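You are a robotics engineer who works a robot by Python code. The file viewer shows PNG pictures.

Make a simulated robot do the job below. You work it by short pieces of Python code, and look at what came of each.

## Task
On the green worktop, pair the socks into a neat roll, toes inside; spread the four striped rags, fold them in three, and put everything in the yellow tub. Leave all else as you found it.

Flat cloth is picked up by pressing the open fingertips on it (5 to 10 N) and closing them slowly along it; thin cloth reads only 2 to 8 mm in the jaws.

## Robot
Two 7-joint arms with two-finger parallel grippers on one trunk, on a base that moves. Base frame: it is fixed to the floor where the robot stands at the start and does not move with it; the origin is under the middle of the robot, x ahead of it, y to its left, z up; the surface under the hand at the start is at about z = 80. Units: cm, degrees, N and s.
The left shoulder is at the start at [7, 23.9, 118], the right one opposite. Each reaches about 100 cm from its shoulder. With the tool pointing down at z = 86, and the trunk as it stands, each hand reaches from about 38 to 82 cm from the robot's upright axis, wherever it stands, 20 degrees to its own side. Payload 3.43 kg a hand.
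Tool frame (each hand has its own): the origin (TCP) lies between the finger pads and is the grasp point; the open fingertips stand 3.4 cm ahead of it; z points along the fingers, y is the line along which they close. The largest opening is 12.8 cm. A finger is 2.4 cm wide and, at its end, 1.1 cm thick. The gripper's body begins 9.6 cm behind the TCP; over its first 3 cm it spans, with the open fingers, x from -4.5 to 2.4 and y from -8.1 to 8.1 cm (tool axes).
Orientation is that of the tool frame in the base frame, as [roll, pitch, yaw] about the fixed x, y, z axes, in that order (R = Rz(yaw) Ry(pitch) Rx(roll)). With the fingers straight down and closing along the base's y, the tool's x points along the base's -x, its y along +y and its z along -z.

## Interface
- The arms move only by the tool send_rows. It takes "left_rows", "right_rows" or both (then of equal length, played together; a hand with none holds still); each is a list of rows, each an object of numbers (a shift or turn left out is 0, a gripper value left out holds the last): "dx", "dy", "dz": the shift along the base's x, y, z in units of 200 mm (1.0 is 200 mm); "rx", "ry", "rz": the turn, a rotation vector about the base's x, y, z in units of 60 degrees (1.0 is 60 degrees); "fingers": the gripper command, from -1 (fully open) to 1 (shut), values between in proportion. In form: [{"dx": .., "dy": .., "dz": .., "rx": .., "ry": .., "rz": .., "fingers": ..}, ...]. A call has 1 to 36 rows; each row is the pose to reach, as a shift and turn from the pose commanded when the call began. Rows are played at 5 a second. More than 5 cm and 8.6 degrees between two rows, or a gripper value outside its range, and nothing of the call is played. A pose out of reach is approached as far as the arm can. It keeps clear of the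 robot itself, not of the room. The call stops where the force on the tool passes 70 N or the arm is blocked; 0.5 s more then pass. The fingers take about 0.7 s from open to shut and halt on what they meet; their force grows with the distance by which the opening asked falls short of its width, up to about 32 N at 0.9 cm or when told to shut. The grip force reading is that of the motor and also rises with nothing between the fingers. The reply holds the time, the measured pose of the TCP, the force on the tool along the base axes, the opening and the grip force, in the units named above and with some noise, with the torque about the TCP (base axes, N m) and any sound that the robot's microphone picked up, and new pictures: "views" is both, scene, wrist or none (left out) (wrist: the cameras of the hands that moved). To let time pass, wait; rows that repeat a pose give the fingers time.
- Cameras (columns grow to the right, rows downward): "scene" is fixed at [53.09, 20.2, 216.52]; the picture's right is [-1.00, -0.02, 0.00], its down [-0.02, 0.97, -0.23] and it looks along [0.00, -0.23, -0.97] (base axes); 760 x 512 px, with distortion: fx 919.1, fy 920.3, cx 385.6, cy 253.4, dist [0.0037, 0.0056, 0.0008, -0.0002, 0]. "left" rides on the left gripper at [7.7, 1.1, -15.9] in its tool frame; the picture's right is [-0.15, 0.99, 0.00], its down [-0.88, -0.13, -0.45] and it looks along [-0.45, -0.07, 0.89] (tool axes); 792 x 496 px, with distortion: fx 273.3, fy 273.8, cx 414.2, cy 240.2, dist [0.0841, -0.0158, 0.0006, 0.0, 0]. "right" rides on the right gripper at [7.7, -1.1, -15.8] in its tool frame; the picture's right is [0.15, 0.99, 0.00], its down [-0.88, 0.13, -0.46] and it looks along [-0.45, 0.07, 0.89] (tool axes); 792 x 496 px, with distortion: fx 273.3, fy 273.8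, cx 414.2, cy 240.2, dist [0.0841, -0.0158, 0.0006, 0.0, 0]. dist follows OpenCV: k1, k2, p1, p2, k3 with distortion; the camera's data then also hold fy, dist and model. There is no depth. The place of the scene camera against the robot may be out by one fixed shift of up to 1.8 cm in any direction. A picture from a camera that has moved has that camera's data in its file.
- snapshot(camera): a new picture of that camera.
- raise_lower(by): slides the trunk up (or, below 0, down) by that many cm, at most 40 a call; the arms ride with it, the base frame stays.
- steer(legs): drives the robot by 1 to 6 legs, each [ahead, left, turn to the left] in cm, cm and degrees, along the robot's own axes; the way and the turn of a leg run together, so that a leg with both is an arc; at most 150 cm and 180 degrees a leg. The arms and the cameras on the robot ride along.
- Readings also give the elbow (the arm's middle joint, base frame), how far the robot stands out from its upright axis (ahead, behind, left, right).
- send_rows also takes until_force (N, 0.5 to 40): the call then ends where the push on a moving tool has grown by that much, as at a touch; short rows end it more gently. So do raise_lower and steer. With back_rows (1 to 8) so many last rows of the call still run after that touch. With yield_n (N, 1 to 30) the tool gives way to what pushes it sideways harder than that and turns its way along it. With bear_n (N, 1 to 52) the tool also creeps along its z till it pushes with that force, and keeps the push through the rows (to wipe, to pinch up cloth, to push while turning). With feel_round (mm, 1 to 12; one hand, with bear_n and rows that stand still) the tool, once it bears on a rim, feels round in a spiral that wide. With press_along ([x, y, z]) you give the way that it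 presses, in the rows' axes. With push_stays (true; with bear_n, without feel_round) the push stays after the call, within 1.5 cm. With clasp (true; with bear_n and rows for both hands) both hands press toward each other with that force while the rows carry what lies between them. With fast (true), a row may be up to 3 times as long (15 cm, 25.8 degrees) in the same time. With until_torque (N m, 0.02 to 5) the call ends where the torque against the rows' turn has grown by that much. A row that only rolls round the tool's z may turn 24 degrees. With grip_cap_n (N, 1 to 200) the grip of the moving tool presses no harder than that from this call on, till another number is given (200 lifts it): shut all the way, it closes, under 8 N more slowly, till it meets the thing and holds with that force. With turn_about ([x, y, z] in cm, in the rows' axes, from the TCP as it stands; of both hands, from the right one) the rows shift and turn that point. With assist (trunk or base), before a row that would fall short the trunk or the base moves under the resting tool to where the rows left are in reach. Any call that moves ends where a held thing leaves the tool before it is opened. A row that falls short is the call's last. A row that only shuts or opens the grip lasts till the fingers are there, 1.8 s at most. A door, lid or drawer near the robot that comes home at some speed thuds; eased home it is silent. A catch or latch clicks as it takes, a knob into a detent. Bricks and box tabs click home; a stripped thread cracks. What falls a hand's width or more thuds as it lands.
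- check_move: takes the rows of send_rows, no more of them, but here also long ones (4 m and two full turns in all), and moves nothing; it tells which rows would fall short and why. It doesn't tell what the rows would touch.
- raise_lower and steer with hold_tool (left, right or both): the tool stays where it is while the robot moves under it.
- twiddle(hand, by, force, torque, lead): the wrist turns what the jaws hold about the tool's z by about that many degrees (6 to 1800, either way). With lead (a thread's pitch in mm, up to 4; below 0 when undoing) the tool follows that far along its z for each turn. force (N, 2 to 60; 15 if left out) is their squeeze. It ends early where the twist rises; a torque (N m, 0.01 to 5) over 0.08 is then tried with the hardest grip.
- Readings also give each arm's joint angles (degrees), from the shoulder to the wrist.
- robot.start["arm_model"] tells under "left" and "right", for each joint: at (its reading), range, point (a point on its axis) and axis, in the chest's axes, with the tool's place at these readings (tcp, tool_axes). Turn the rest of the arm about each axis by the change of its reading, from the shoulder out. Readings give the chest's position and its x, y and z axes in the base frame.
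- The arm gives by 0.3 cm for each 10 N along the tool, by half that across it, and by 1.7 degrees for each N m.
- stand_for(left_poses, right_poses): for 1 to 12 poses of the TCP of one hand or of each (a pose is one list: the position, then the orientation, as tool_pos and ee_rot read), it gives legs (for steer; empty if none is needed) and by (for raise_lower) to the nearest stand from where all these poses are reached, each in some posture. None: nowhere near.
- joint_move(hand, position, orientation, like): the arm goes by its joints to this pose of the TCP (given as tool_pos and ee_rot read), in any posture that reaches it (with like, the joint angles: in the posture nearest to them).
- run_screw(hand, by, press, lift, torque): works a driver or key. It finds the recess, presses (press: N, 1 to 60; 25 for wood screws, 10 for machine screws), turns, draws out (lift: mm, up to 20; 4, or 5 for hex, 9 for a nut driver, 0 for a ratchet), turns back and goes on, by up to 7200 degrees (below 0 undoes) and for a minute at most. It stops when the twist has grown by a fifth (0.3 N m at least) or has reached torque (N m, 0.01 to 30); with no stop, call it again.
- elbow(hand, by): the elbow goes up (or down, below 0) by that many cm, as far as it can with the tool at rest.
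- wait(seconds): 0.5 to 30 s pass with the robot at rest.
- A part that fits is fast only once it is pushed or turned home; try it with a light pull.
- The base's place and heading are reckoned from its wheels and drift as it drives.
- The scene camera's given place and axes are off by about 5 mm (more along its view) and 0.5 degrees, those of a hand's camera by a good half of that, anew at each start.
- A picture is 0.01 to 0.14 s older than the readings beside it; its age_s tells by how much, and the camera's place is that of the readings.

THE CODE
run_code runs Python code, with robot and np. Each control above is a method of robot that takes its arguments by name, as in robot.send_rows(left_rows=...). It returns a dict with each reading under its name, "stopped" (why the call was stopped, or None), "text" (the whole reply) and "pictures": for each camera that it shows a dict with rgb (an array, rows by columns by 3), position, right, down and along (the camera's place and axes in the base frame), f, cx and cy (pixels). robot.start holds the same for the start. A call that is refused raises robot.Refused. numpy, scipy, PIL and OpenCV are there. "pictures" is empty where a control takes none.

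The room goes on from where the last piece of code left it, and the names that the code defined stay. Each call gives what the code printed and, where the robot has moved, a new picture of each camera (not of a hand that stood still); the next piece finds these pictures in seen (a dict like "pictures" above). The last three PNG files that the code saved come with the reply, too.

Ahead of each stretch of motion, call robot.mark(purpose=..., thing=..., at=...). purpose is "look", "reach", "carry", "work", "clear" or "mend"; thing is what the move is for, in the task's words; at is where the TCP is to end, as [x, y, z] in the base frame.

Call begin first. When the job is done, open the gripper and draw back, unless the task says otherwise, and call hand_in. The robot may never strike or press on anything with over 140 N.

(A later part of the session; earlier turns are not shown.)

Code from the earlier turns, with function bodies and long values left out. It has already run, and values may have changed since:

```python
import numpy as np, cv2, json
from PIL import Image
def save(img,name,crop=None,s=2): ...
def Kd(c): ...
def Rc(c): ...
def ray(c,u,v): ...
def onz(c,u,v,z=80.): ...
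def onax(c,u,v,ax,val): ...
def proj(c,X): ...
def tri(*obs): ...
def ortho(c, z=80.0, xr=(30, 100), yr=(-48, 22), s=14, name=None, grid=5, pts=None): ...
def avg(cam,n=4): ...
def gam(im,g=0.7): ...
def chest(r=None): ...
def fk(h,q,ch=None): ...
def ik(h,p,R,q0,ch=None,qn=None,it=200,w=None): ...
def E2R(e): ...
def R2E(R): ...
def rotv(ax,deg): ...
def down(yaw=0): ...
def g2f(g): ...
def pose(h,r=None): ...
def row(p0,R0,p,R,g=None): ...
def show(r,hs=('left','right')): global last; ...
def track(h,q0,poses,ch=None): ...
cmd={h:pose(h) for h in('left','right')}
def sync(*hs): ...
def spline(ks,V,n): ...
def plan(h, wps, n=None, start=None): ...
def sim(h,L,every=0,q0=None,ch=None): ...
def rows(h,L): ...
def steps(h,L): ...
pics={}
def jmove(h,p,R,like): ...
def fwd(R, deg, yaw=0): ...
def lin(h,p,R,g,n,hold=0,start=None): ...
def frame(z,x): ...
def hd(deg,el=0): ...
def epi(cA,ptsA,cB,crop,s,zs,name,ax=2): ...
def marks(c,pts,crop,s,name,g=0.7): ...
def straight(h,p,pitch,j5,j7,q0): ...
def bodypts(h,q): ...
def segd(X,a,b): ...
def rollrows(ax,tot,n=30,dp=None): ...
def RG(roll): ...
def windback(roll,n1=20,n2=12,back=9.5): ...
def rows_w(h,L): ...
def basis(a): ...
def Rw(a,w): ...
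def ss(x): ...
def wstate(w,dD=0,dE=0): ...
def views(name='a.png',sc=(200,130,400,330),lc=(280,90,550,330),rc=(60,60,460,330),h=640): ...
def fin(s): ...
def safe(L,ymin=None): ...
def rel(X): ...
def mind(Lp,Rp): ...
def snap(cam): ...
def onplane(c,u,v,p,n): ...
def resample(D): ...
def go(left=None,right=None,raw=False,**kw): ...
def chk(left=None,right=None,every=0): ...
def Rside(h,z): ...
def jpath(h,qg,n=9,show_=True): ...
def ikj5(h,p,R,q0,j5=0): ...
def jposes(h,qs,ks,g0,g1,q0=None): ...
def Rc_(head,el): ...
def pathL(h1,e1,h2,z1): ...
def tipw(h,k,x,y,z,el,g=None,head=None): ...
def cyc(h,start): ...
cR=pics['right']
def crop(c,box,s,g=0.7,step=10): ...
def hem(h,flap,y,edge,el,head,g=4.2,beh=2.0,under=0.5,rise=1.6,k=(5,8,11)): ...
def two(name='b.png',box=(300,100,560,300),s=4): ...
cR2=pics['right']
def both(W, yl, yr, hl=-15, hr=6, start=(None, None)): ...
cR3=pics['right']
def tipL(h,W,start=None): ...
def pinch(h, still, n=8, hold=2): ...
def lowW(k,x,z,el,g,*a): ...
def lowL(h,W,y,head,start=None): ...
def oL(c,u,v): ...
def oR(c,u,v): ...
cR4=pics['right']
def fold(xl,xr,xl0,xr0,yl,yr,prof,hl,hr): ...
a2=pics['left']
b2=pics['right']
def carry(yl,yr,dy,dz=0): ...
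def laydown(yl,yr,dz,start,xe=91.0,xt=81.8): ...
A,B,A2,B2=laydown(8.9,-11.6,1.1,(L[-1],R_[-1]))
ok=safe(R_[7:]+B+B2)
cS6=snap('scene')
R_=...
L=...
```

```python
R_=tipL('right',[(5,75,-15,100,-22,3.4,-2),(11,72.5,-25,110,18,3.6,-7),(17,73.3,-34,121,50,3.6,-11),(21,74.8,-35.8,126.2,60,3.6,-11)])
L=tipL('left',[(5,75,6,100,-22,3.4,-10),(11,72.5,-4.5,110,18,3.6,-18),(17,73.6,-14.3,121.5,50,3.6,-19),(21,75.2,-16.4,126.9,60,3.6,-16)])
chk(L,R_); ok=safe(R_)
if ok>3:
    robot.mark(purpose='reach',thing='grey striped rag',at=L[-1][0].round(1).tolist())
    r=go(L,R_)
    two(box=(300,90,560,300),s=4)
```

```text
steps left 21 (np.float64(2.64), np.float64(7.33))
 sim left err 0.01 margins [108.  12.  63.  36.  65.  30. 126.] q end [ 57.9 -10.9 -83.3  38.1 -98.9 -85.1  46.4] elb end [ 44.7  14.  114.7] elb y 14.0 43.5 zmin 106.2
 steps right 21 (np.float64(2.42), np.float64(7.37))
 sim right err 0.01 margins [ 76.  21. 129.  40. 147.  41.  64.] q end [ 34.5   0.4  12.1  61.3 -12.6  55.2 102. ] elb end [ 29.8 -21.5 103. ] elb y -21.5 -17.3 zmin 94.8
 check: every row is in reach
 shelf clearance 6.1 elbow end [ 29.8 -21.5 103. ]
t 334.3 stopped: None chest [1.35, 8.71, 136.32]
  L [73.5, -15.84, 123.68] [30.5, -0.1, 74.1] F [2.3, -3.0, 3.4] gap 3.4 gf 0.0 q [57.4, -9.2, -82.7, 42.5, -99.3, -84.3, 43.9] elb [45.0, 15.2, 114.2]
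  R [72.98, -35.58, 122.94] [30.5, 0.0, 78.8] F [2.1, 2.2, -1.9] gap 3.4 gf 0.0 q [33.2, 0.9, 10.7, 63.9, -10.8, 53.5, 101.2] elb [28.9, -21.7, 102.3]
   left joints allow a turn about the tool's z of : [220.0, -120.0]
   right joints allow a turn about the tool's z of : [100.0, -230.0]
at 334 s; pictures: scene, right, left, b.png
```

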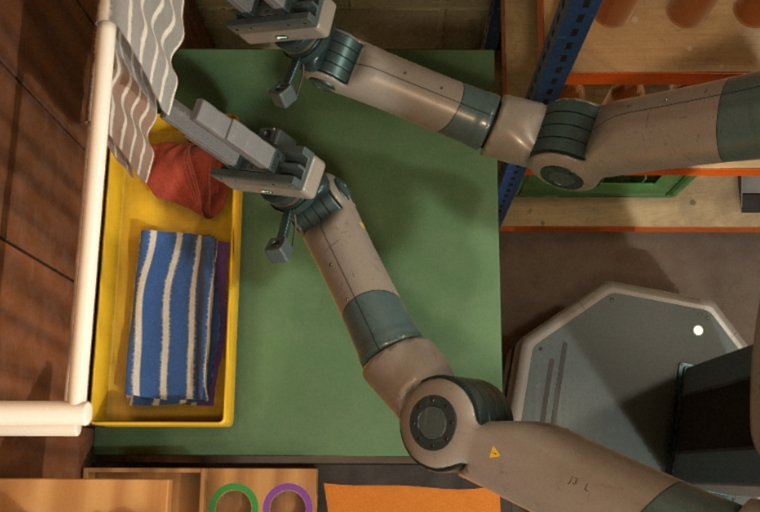

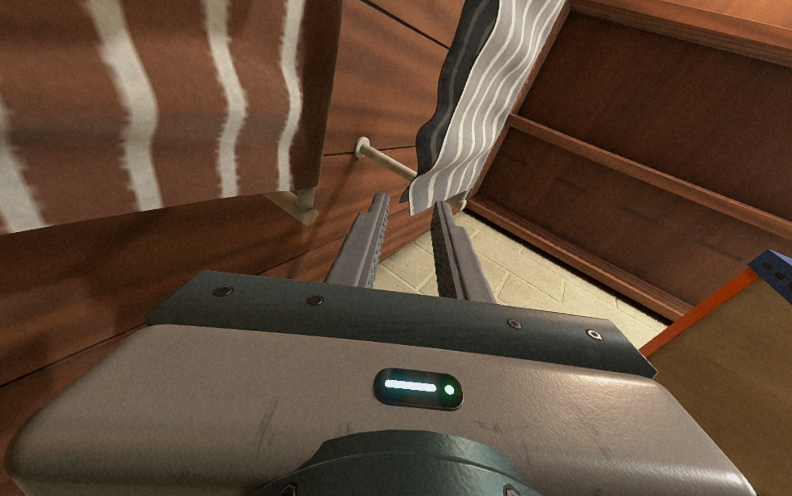

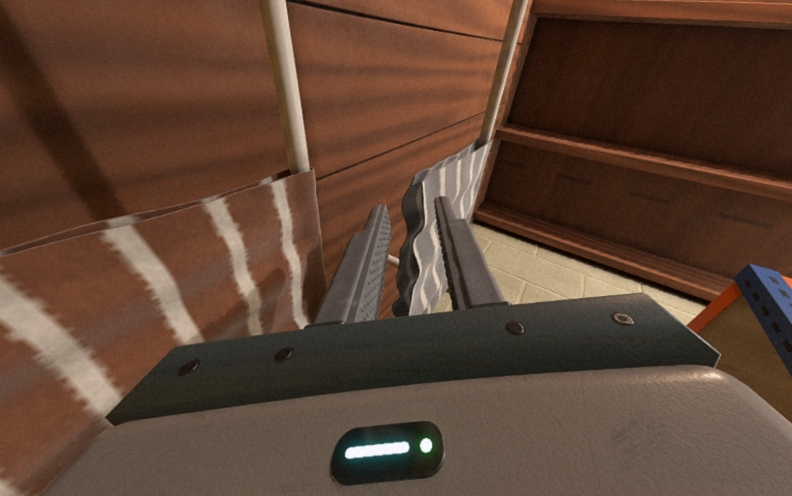

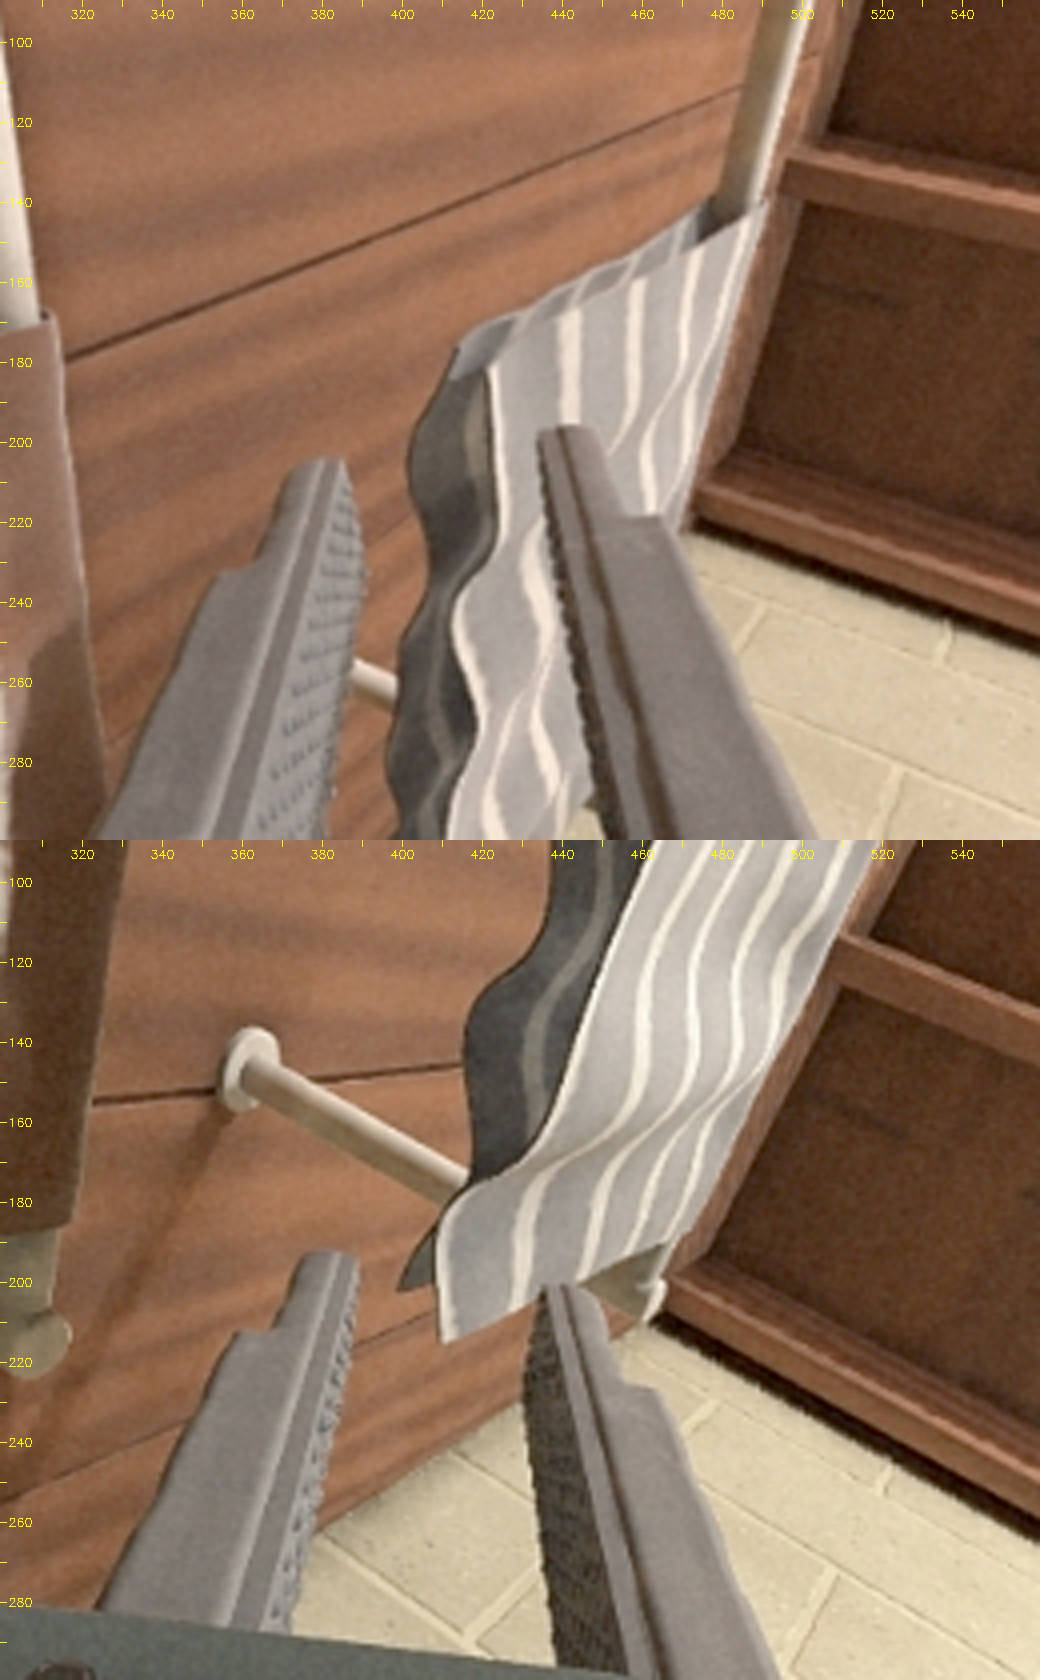

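```python
cL7=pics['left']; cR7=pics['right']
print('FL',tri(oL(cL7,420.5,181),(cS6,168.5,114.5)),' BL',tri(oL(cL7,413.5,176.5),(cS6,154.5,110)),tri(oL(cL7,413.5,176.5),oR(cR4,406.5,263)))
print('FL2',tri(oL(cL7,420.5,181),oR(cR4,412,270)))
print([onax(cL7,u+2,v+1,2,129.0).round(2).tolist() for u,v in((421.5,195),(423,210),(423,222))])
for z in(128,128.5,129,129.5): 
    P=onax(cR7,415,218.3,2,z); print(z,P.round(2),(proj(b2,np.array([P]))-[5,3.3]).round(1),(proj(cR3,np.array([P]))-[5,3.3]).round(1),(proj(a2,np.array([P]))-[2,1]).round(1))
Image.fromarray(np.hstack([crop(b2,(690,230,792,420),6),crop(b2,(560,200,662,390),6)])).save('a.png')
```

```text
FL (array([ 75.97, -14.51, 128.9 ]), [0.0, 0.0])  BL (array([ 77.14, -14.67, 129.76]), [0.07, 0.07]) (array([ 77.49, -15.18, 130.81]), [0.14, 0.14])
FL2 (array([ 76.01, -14.66, 129.28]), [0.13, 0.13])
[[75.78, -15.69, 129.0], [75.47, -16.97, 129.0], [75.32, -18.1, 129.0]]
128 [ 75.42 -37.31 128.  ] [[725.6 374.6]] [[413.4 351.8]] [[783.3 337.5]]
128.5 [ 75.62 -37.58 128.5 ] [[727.8 376.3]] [[415.  351.2]] [[786.2 338.2]]
129 [ 75.83 -37.86 129.  ] [[730. 378.]] [[416.6 350.5]] [[789.1 339. ]]
129.5 [ 76.03 -38.13 129.5 ] [[732.2 379.7]] [[418.1 349.9]] [[791.9 339.8]]
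at 334 s; pictures: a.png
```

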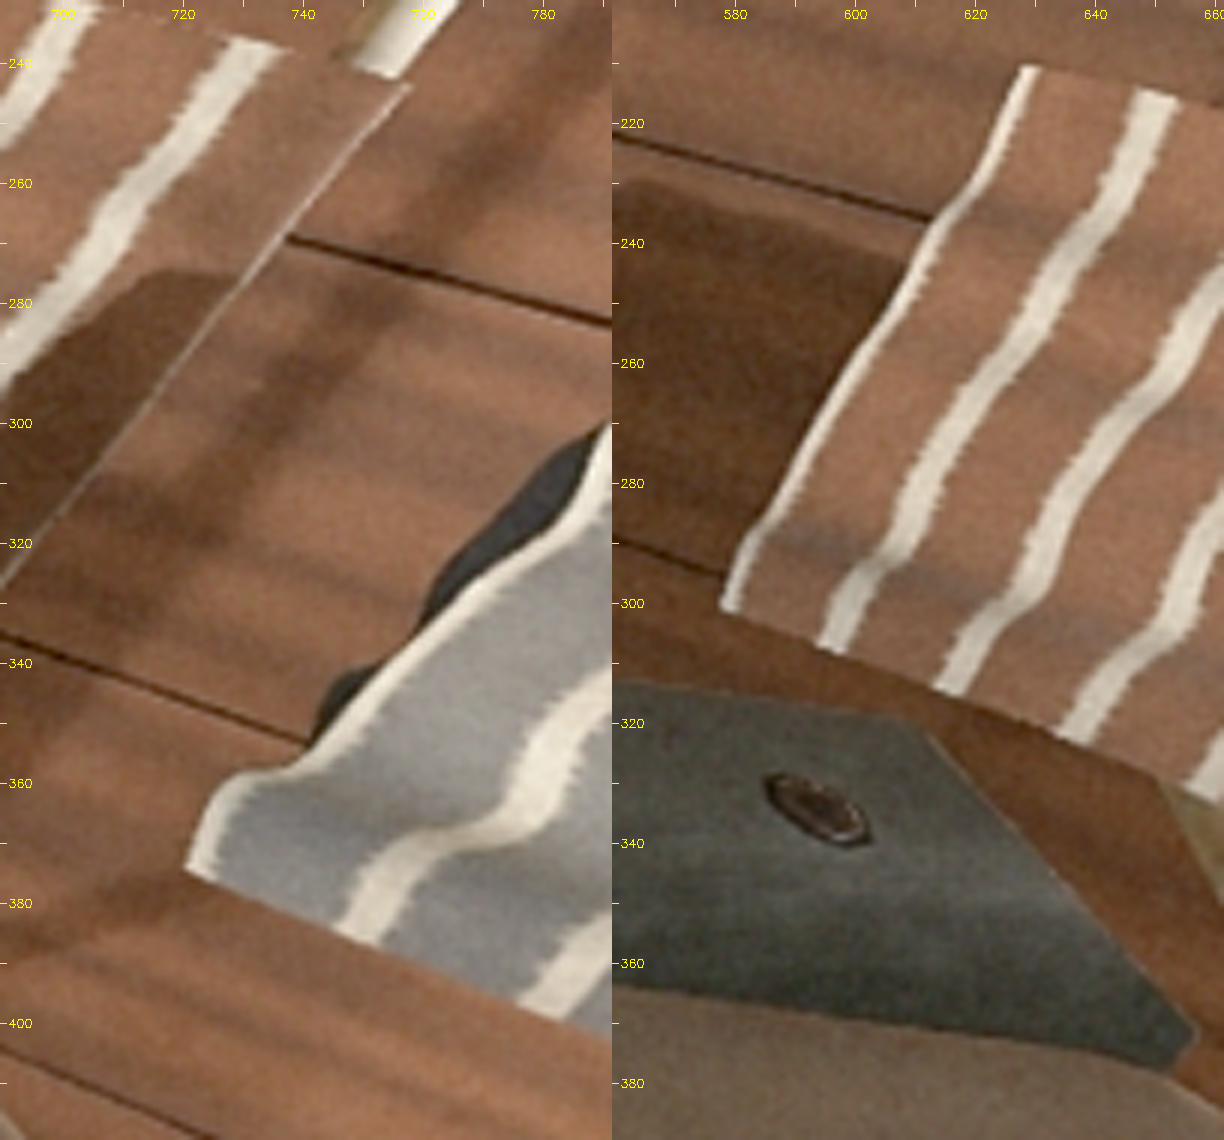

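```python
print('grey FR',tri(oR(cR7,410,215),oR(b2,720.3,374.5)))
P=tri(oR(cR,392,241.7),(cS6,146,182.7))[0]; print('brown FL',P,tri(oR(cR2,380,287),(cS6,146,182.7)),proj(b2,np.array([P]))-[5,3.3], 'obs 628,210.5')
print('brown BL',tri(oR(cR,397,238),(cS6,132.7,177.3)))
print('brown FR',[ (onax(b2,577.3+5,301+3.3,0,x)).round(2).tolist() for x in(83,83.5,84,84.5)])
# rail end as a check
print('bracket end',tri(oR(cR7,465,204),oL(cL7,447,290)) )
print('grey FR with left cam:'); 
for z in(127.5,128,128.5,129):
    P=onax(cR7,415,218.3,2,z); print(z,P.round(2),(proj(cL7,np.array([P]))-[2,1]).round(1), (proj(cS6,np.array([P]))).round(1))
Image.fromarray(crop(cL7,(380,250,470,330),10,g=0.9)).save('a.png')
```

```text
grey FR (array([ 75.12, -37.24, 127.34]), [0.27, 0.27])
brown FL [ 83.83 -14.26 106.82] (array([ 83.88, -14.19, 106.8 ]), [0.07, 0.07]) [[631.7902819  208.21717961]] obs 628,210.5
brown BL (array([ 85.11, -14.51, 108.23]), [0.06, 0.06])
brown FR [[83.0, -37.32, 105.94], [83.5, -37.57, 106.07], [84.0, -37.82, 106.21], [84.5, -38.07, 106.35]]
bracket end (array([ 75.78, -40.79, 145.48]), [0.56, 0.56])
grey FR with left cam:
127.5 [ 75.21 -37.03 127.5 ] [[399.8 361.7]] [[193.9 -74.4]]
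128 [ 75.42 -37.31 128.  ] [[400.5 358.8]] [[191.2 -79.4]]
128.5 [ 75.62 -37.58 128.5 ] [[401.1 356. ]] [[188.6 -84.4]]
129 [ 75.83 -37.86 129.  ] [[401.7 353.3]] [[185.9 -89.4]]
at 334 s; pictures: a.png
```

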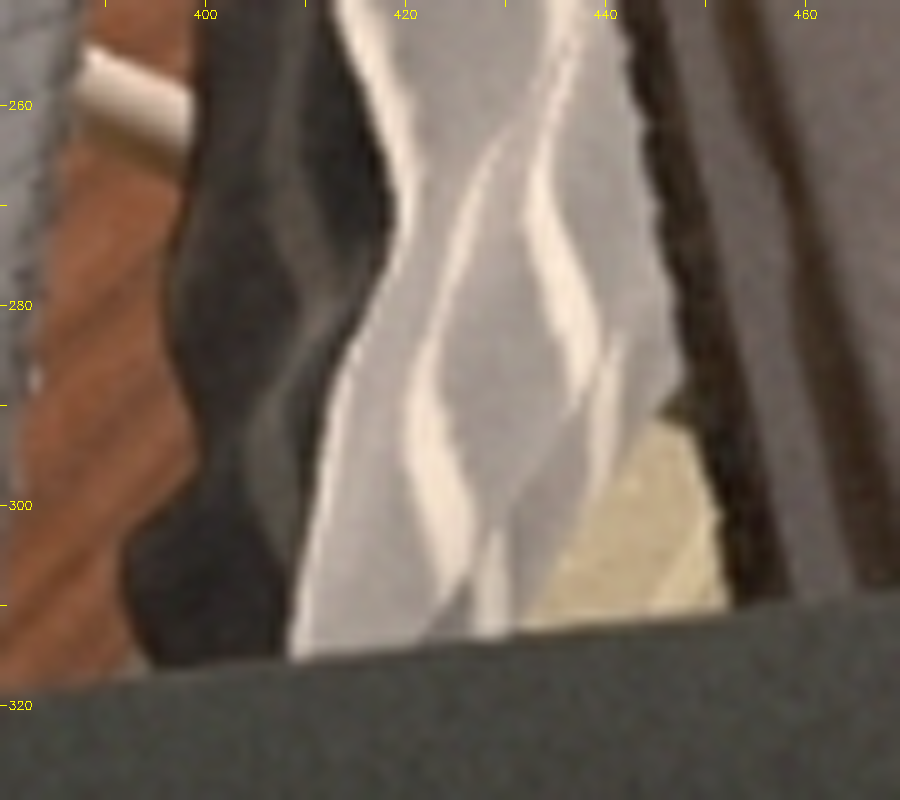

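```python
print([onax(cR7,u+5,v+3.3,2,128.1).round(2).tolist() for u,v in((410,215),(409,200),(409,188),(413,179),(430,169),(440,152))])
print('back',[onax(cR7,u+5,v+3.3,2,130).round(2).tolist() for u,v in((399,202),(407,187),(417,175))])
print('backL',[onax(cL7,u+2,v+1,2,130.2).round(2).tolist() for u,v in((413.5,176.5),(406,190),(401,205),(405,220))])
L=lowL('left',[(3,76.45,128.7,60,3.6),(7,76.45,131.2,60,3.6)],-16.5,-12); R_=lowL('right',[(3,76.55,127.8,60,3.6),(7,76.55,130.4,60,3.6)],-35.75,-9)
chk(L,R_); ok=safe(R_)
if ok>3:
    r=go(L,R_)
    two('a.png',box=(330,130,510,270),s=5)
```

```text
[[75.46, -37.36, 128.1], [76.02, -36.18, 128.1], [76.38, -35.24, 128.1], [76.3, -34.39, 128.1], [75.22, -33.01, 128.1], [74.95, -31.55, 128.1]]
back [[77.75, -37.82, 130.0], [77.46, -36.08, 130.0], [76.92, -34.64, 130.0]]
backL [[77.32, -14.93, 130.2], [77.93, -16.37, 130.2], [78.33, -18.01, 130.2], [77.76, -19.42, 130.2]]
 steps left 7 (np.float64(1.08), np.float64(1.82))
 sim left err 0.01 margins [110.  13.  65.  38.  65.  30. 128.] q end [ 59.9  -8.2 -80.   48.7 -97.2 -81.8  35.2] elb end [ 46.2  15.5 115.9] elb y 14.2 15.5 zmin 114.7
 steps right 7 (np.float64(0.98), np.float64(0.91))
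 sim right err 0.01 margins [100.  24. 137.  60. 153.  61.  68.] q end [ 35.2   1.8   9.1  68.5 -11.2  47.1 104.1] elb end [ 30.  -22.6 103.2] elb y -22.6 -22.1 zmin 102.9
 check: every row is in reach
 shelf clearance 5.2 elbow end [ 30.  -22.6 103.2]
t 336.4 stopped: None chest [1.35, 8.68, 136.28]
  L [73.14, -16.15, 128.87] [30.4, 0.0, 78.0] F [2.4, -2.3, 3.1] gap 3.4 gf 0.0 q [60.1, -7.3, -81.3, 51.3, -95.7, -82.3, 33.4] elb [46.5, 16.3, 115.8]
  R [73.24, -35.59, 127.98] [30.3, -0.2, 80.7] F [1.7, 2.2, -1.8] gap 3.4 gf 0.0 q [34.4, 1.4, 9.8, 70.2, -11.8, 46.3, 104.5] elb [29.6, -22.1, 102.8]
   left joints allow a turn about the tool's z of : [210.0, -130.0]
   right joints allow a turn about the tool's z of : [100.0, -200.0]
at 337 s; pictures: scene, right, left, a.png
```

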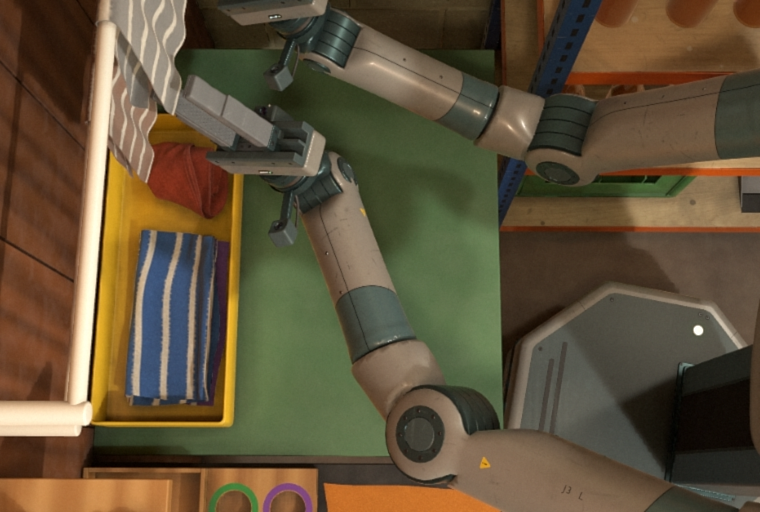

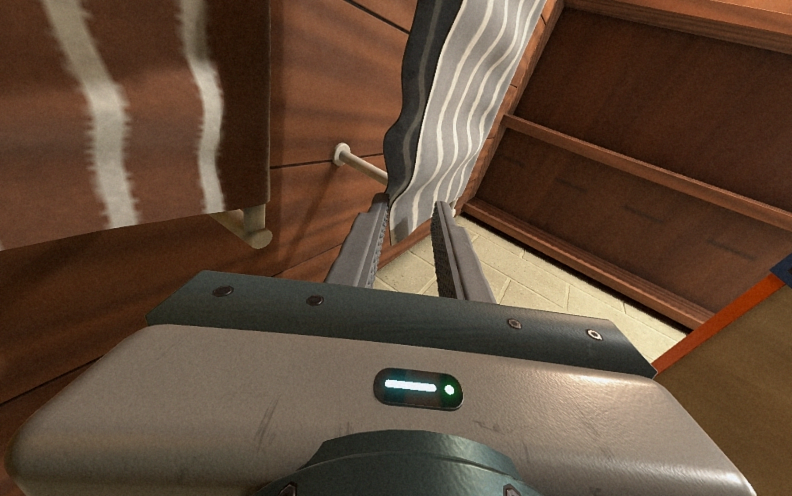

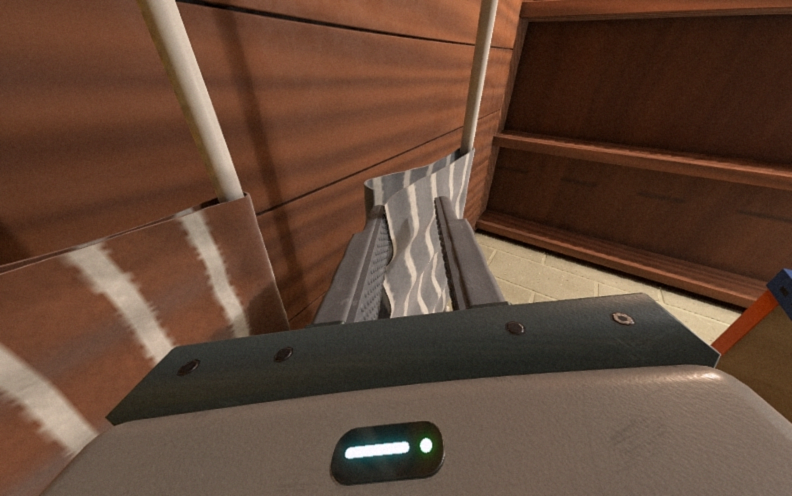

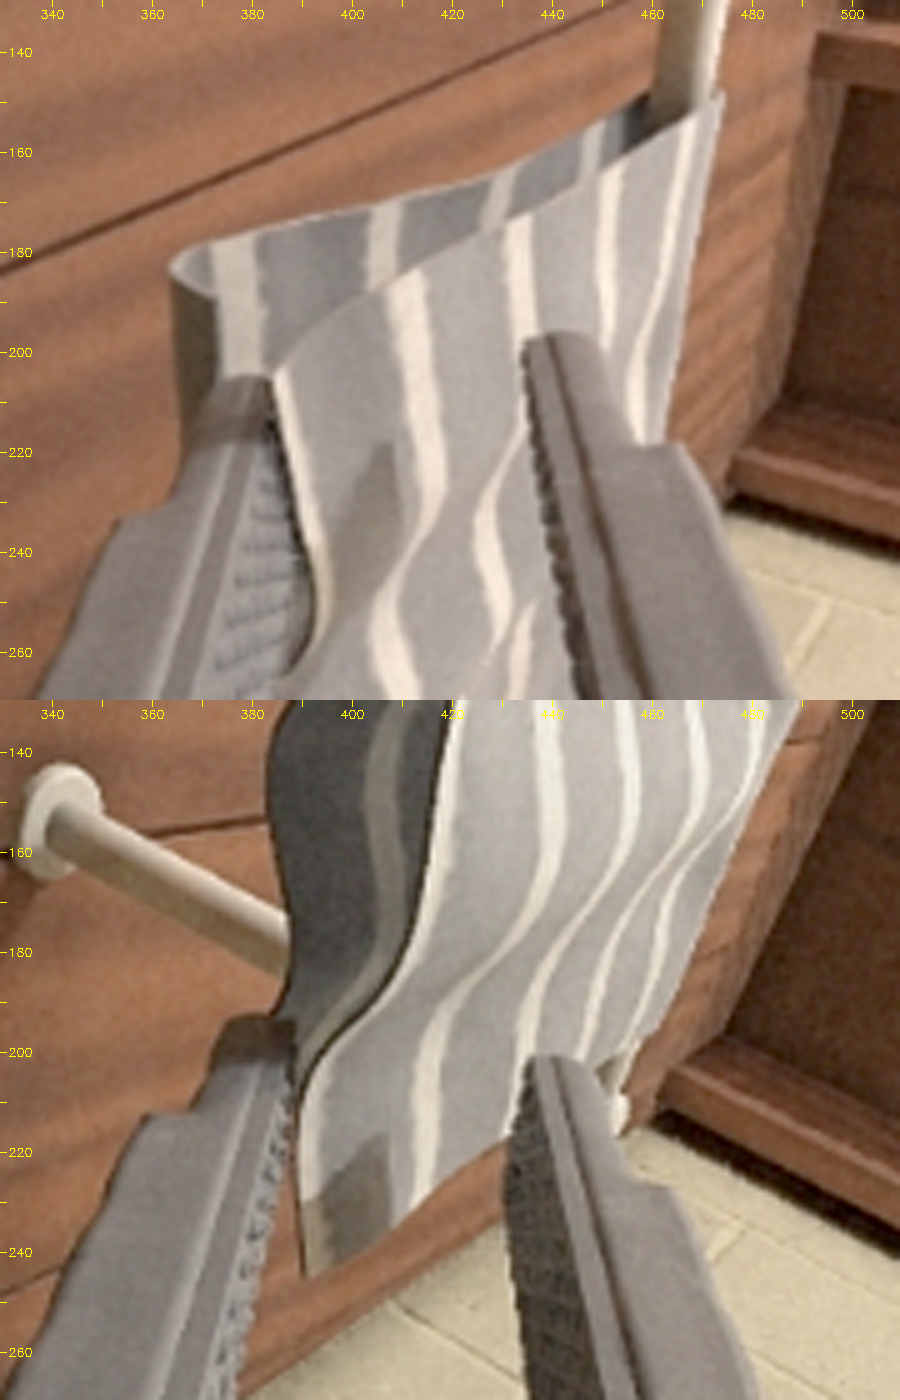

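```python
CL=lin('left',cmd['left'][0]+[-0.1,0,-0.3],None,0,5,2); CR=lin('right',cmd['right'][0]+[0.1,0,0.1],None,0,5,2)
r=go(CL,CR)
two('a.png',box=(330,130,510,270),s=5)
W=[(4,70,131.5,58,0,-14,-9,-15.6,-35.6),(9,61.5,130.5,55,0,-16,-8,-9.5,-29.8),(15,51,127,50,0,-16,-2,1.0,-19.4),(21,40,122,43,0,-15,4,9,-11.5),(26,34.5,118,38,0,-15,6,11.2,-9.3)]
L,R_=both(W,0,0)
chk(L,R_); ok=safe(R_); print(mind(L,R_)); sim('right',R_,4)
```

```text
t 339.0 stopped: None chest [1.35, 8.69, 136.28]
  L [73.08, -16.08, 128.64] [30.6, -0.1, 78.0] F [2.2, -2.2, 4.2] gap 0.19 gf 30.2 q [59.9, -7.1, -81.3, 51.6, -95.7, -82.2, 33.2] elb [46.5, 16.4, 115.7]
  R [73.25, -35.62, 128.13] [30.4, -0.1, 80.7] F [1.5, 2.4, -1.3] gap 0.21 gf 18.2 q [34.4, 1.5, 9.7, 70.4, -11.8, 46.0, 104.5] elb [29.6, -22.2, 102.8]
   left_mean force : [2.26, -2.46, 4.13]
   right_mean force : [1.57, 2.3, -1.48]
   left joints allow a turn about the tool's z of : [210.0, -130.0]
   right joints allow a turn about the tool's z of : [100.0, -200.0]
 steps left 26 (np.float64(2.68), np.float64(1.26))
 sim left err 0.01 margins [ 85.  16.  44.  11.  47.  23. 138.] q end [  19.    30.7 -103.4  132.3 -116.9  -91.7  -11.7] elb end [26.8 47.9 99.8] elb y 16.3 47.9 zmin 99.8
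 steps right 26 (np.float64(2.64), np.float64(1.67))
 sim right err 0.01 margins [ 27.  20. 135.   9. 145.  69.  64.] q end [-39.   -0.1 -11.9 134.6 -19.   32.5 104.4] elb end [-20.5 -11.  101. ] elb y -22.4 -11.0 zmin 93.4
 check: every row is in reach
 shelf clearance 3.7 elbow end [-20.5 -11.  101. ]
[ 8.  8.  8.  9.  9.  9.  9.  9.  9.  9.  9. 10. 10. 10. 10. 11. 11. 11. 11. 12. 12. 12. 12. 13. 13. 13.]
    0 [ 72.6 -35.5 128.5] [ 34.1   1.7   9.4  70.9 -11.8  45.6 104.9] 0.0 [ 29.4 -22.4 102.6]
    4 [ 66.7 -34.9 128.6] [ 24.9   2.4   9.   87.5 -12.   35.9 107.6] 0.0 [ 23.7 -21.9  98.8]
    8 [ 59.6 -29.5 127.7] [ 13.4  -0.2   6.3 104.9 -13.3  27.6 107.7] 0.0 [ 16.3 -18.5  95.4]
    12 [ 52.5 -22.7 125.7] [  0.9  -2.1   0.9 118.4 -15.   23.3 107.7] 0.0 [  7.6 -15.2  93.5]
    16 [ 44.9 -16.3 122.9] [-13.   -2.5  -5.5 128.4 -16.9  23.  107.1] 0.0 [ -2.5 -12.7  93.9]
    20 [ 37.5 -11.7 119.7] [-27.4  -1.5 -10.6 133.9 -18.6  26.6 105.8] 0.0 [-12.8 -11.3  96.8]
    24 [ 32.4  -9.8 116.3] [-37.9  -0.3 -11.8 134.7 -19.   31.9 104.5] 0.0 [-19.8 -11.  100.5]
    25 [ 31.8  -9.6 115.9] [-39.   -0.1 -11.9 134.6 -19.   32.5 104.4] 0.01 [-20.5 -11.  101. ]
 sim right err 0.01 margins [ 27.  20. 135.   9. 145.  69.  64.] q end [-39.   -0.1 -11.9 134.6 -19.   32.5 104.4] elb end [-20.5 -11.  101. ] elb y -22.4 -11.0 zmin 93.4
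at 339 s; pictures: scene, right, left, a.png
```

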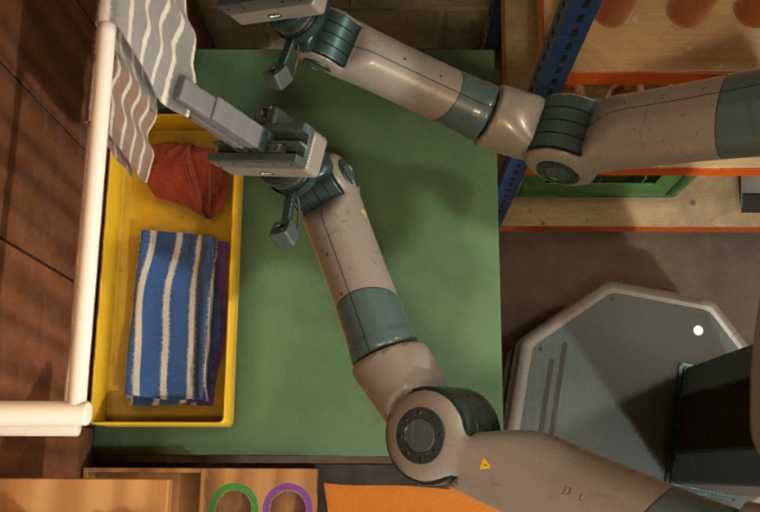

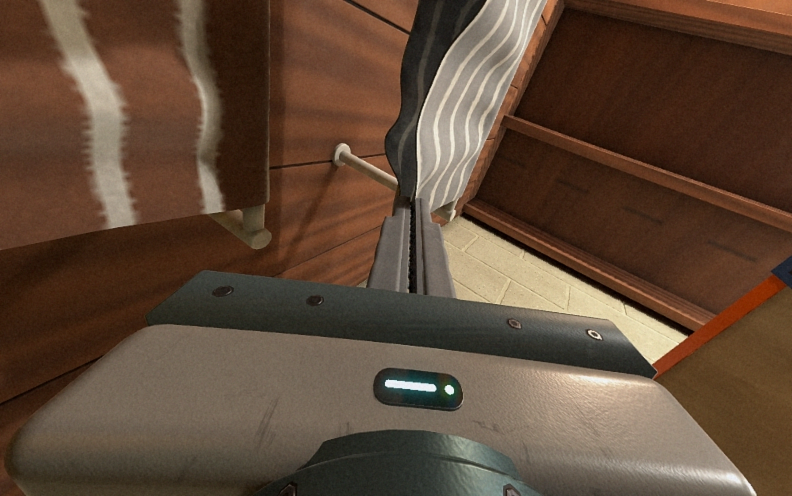

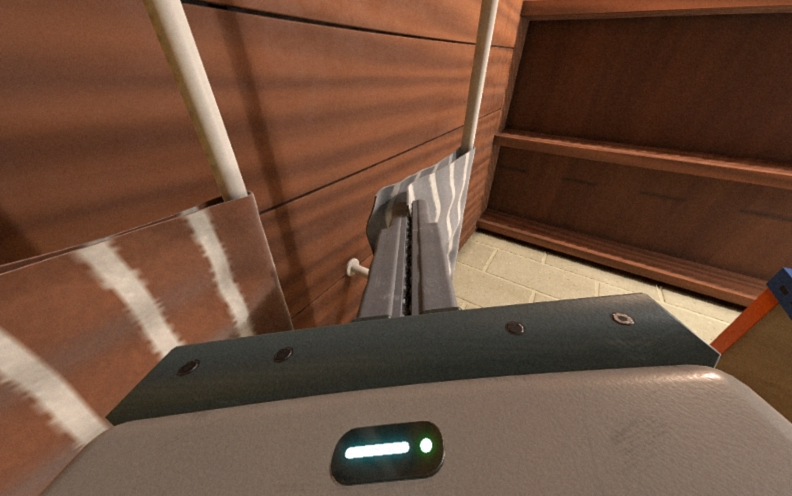

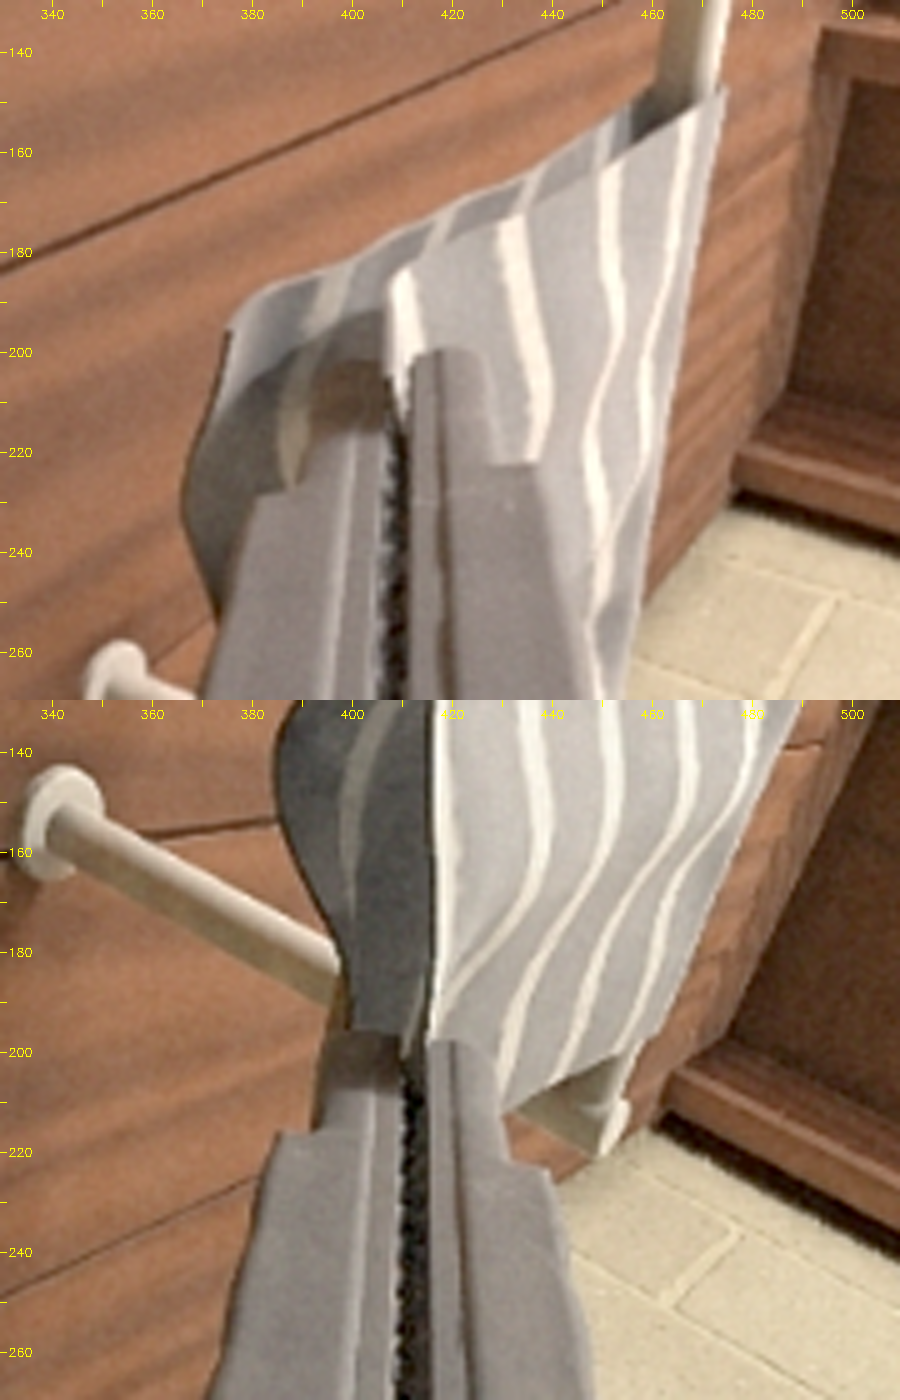

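```python
W=[(4,70,131.3,58,0,-14,-9,-14.6,-34.6),(9,61.5,130.5,55,0,-16,-8,-8.2,-28.6),(15,51,127,50,0,-16,-2,1.5,-19.0),(21,40,122,43,0,-15,4,9,-11.5),(26,34.5,118,38,0,-15,6,11.2,-9.3)]
L,R_=both(W,0,0); ok=safe(R_)
robot.mark(purpose='carry',thing='grey striped rag',at=[68.3,11.5,84.4])
if ok>3:
    r=go(L[:5],R_[:5])
    two('a.png',box=(300,100,520,280),s=4)
```

```text
shelf clearance 4.7 elbow end [-20.5 -10.8 101. ]
t 341.1 stopped: None chest [1.32, 8.7, 136.36]
  L [66.64, -13.25, 128.03] [32.9, 0.0, 75.5] F [2.9, -3.4, 3.9] gap 0.19 gf 30.6 q [55.0, 1.4, -81.8, 74.7, -95.2, -80.6, 21.0] elb [46.3, 22.9, 112.2]
  R [66.55, -33.75, 128.02] [32.8, 0.2, 80.7] F [1.8, 3.2, -1.6] gap 0.21 gf 18.5 q [23.7, 1.0, 9.0, 89.2, -13.0, 35.6, 107.1] elb [23.1, -20.7, 98.5]
   left joints allow a turn about the tool's z of : [190.0, -150.0]
   right joints allow a turn about the tool's z of : [120.0, -100.0]
at 342 s; pictures: scene, right, left, a.png
```

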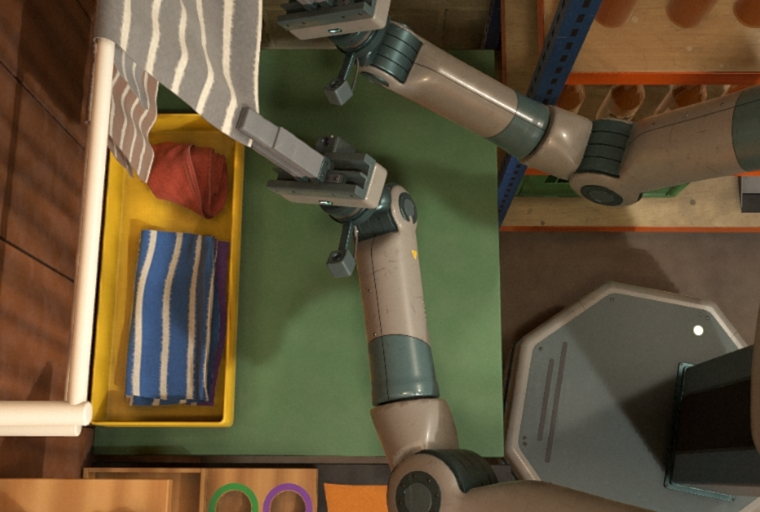

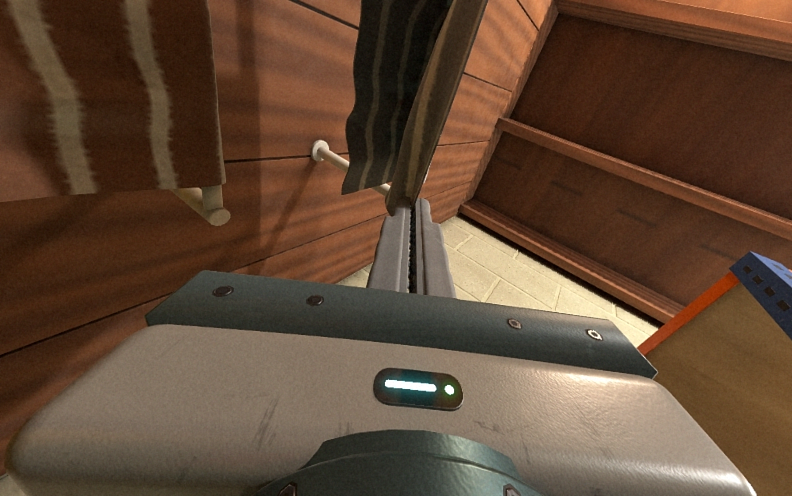

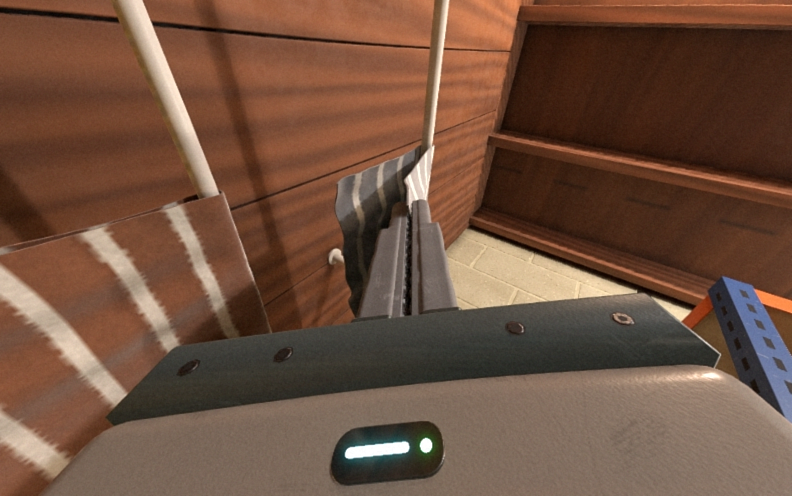

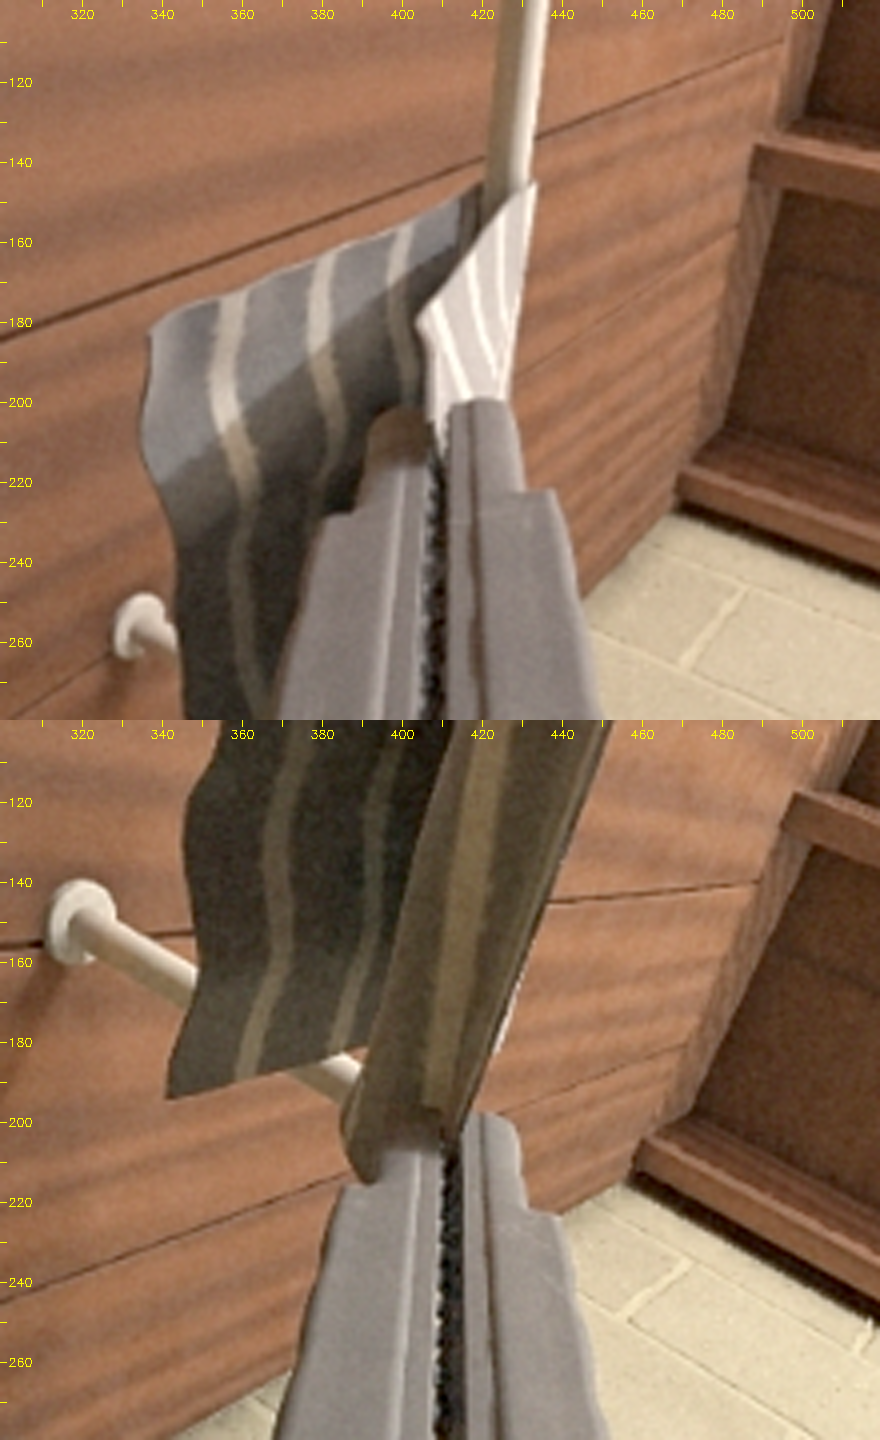

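```python
ok=safe(R_[5:])
if ok>3: r=go(L[5:],R_[5:])
```

```text
shelf clearance 4.9 elbow end [-20.5 -10.7 101.1]
t 346.6 stopped: None chest [0.86, 8.99, 136.3]
  L [31.81, 12.12, 115.78] [52.3, 0.1, 75.0] F [2.5, -6.9, 2.5] gap 0.19 gf 30.7 q [18.2, 30.8, -103.0, 132.3, -117.1, -91.3, -11.6] elb [26.4, 48.2, 99.6]
  R [31.63, -9.37, 115.74] [52.2, 0.2, 95.8] F [1.7, 7.7, -2.3] gap 0.21 gf 18.4 q [-39.6, -0.6, -11.5, 134.5, -19.7, 33.2, 104.9] elb [-20.8, -10.4, 101.3]
   left joints allow a turn about the tool's z of : [220.0, -190.0]
   right joints allow a turn about the tool's z of : [150.0, -30.0]
at 347 s; pictures: scene, right, left
```

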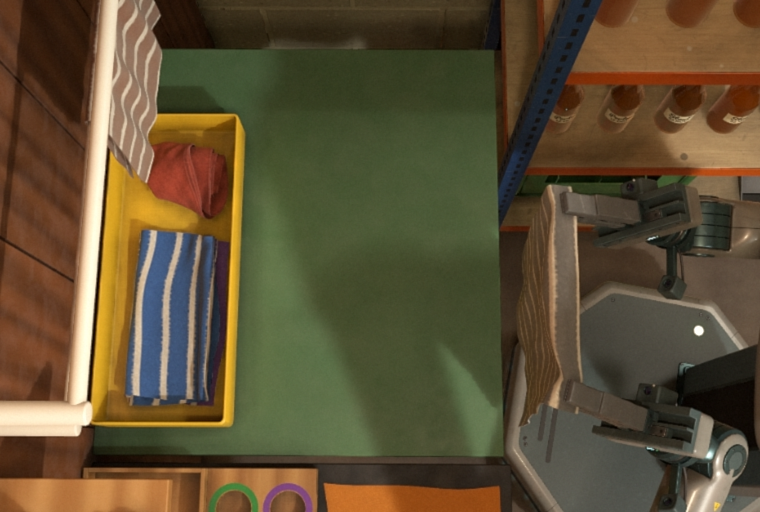

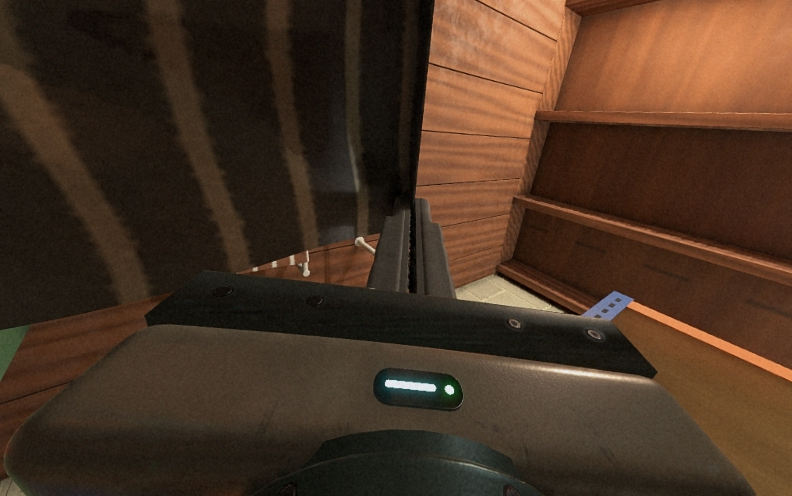

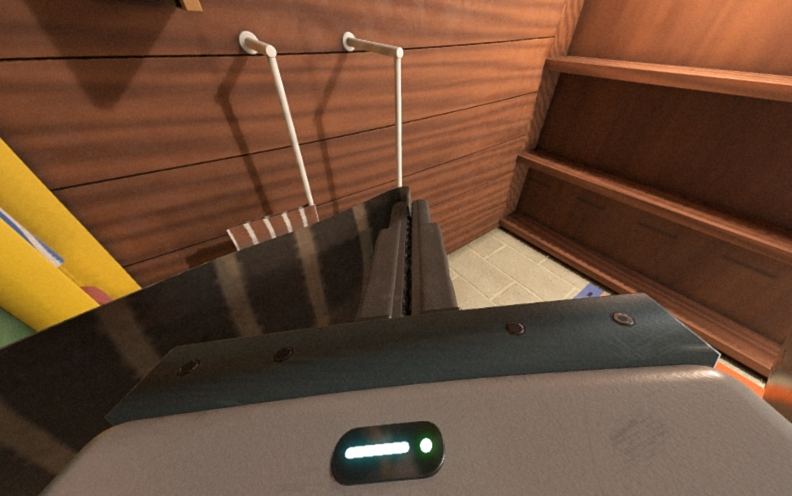

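```python
cS7=snap('scene')
for hr in(6,9,12):
    W2=[(3,34,113,33,0,-15,hr),(8,39,106,22,0,-15,hr),(13,47,99,3,0,-14,hr),(18,55,92,-28,0,-11,(hr+4)/2),(23,62,86.5,-55,0,-8,4),(29,69.5,81.3,-72,0,-6,3)]
    L2,R2=both(W2,10.7,-9.0); print(hr); sim('right',R2)
```

```text
6
 sim right err 0.01 margins [ 25.  20. 121.  11. 142.  28.  62.] q end [ 32.2  -2.7 -23.7  73.2   7.3 -86.4 100.8] elb end [ 28.6 -17.  101.9] elb y -21.6 -10.4 zmin 93.8
9
 sim right err 0.01 margins [ 26.  22. 118.  11. 142.  28.  60.] q end [ 33.   -1.1 -26.5  73.2   9.6 -86.1 102.9] elb end [ 28.8 -18.1 102.2] elb y -24.0 -11.2 zmin 94.2
12
 sim right err 0.01 margins [ 26.  24. 116.  11. 143.  28.  57.] q end [ 33.8   0.5 -29.3  73.2  11.9 -85.6 105.1] elb end [ 29.1 -19.2 102.5] elb y -26.7 -11.9 zmin 94.7
at 350 s; pictures: none, as the robot has not moved
```

```python
W2=[(3,34,113,33,0,-15,6),(8,39,106,22,0,-15,5),(13,47,99,3,0,-14,4),(18,55,92,-28,0,-11,4),(23,62,86.5,-55,0,-8,3),(29,69.5,81.3,-72,0,-6,3)]
L2,R2=both(W2,10.7,-9.0)
chk(L2,R2); ok=safe(R2)
if ok>3:
    r=go(L2,R2)
    ortho(snap('scene'),80.3,(28,82),(-22,22),20,'a.png')
ortho(cS7,82.5,(70,100),(-35,18),20,'c.png');
```

```text
steps left 29 (np.float64(2.04), np.float64(6.7))
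 sim left err 0.01 margins [ 82.  47.  44.  13.  48.  20. 142.] q end [ 47.6  24.3 -68.3  84.9  36.8 -78.6 -30.2] elb end [ 44.2  40.6 110.2] elb y 40.6 50.1 zmin 99.0
 steps right 29 (np.float64(2.04), np.float64(6.66))
 sim right err 0.01 margins [ 25.  19. 122.  11. 141.  28.  64.] q end [ 31.7  -4.  -21.5  73.2   5.4 -86.6  99. ] elb end [ 28.4 -16.1 101.8] elb y -19.9 -10.4 zmin 93.6
 check: every row is in reach
 shelf clearance 9.1 elbow end [ 28.4 -16.1 101.8]
t 357.1 stopped: None chest [1.32, 8.94, 136.35]
  L [68.37, 10.88, 84.34] [162.4, -0.2, 84.2] F [-0.6, 0.6, -0.1] gap 0.19 gf 29.7 q [47.3, 24.9, -68.5, 86.9, 36.4, -79.6, -28.9] elb [44.4, 41.0, 110.1]
  R [68.34, -9.13, 84.15] [162.3, 0.1, 93.3] F [-0.2, 1.0, 0.5] gap 0.21 gf 18.4 q [30.4, -4.3, -20.5, 75.5, 4.3, -87.6, 98.0] elb [28.0, -15.8, 101.1]
   left joints allow a turn about the tool's z of : [180.0, -220.0]
   right joints allow a turn about the tool's z of : [40.0, -320.0]
at 357 s; pictures: scene, right, left, a.png, c.png
```

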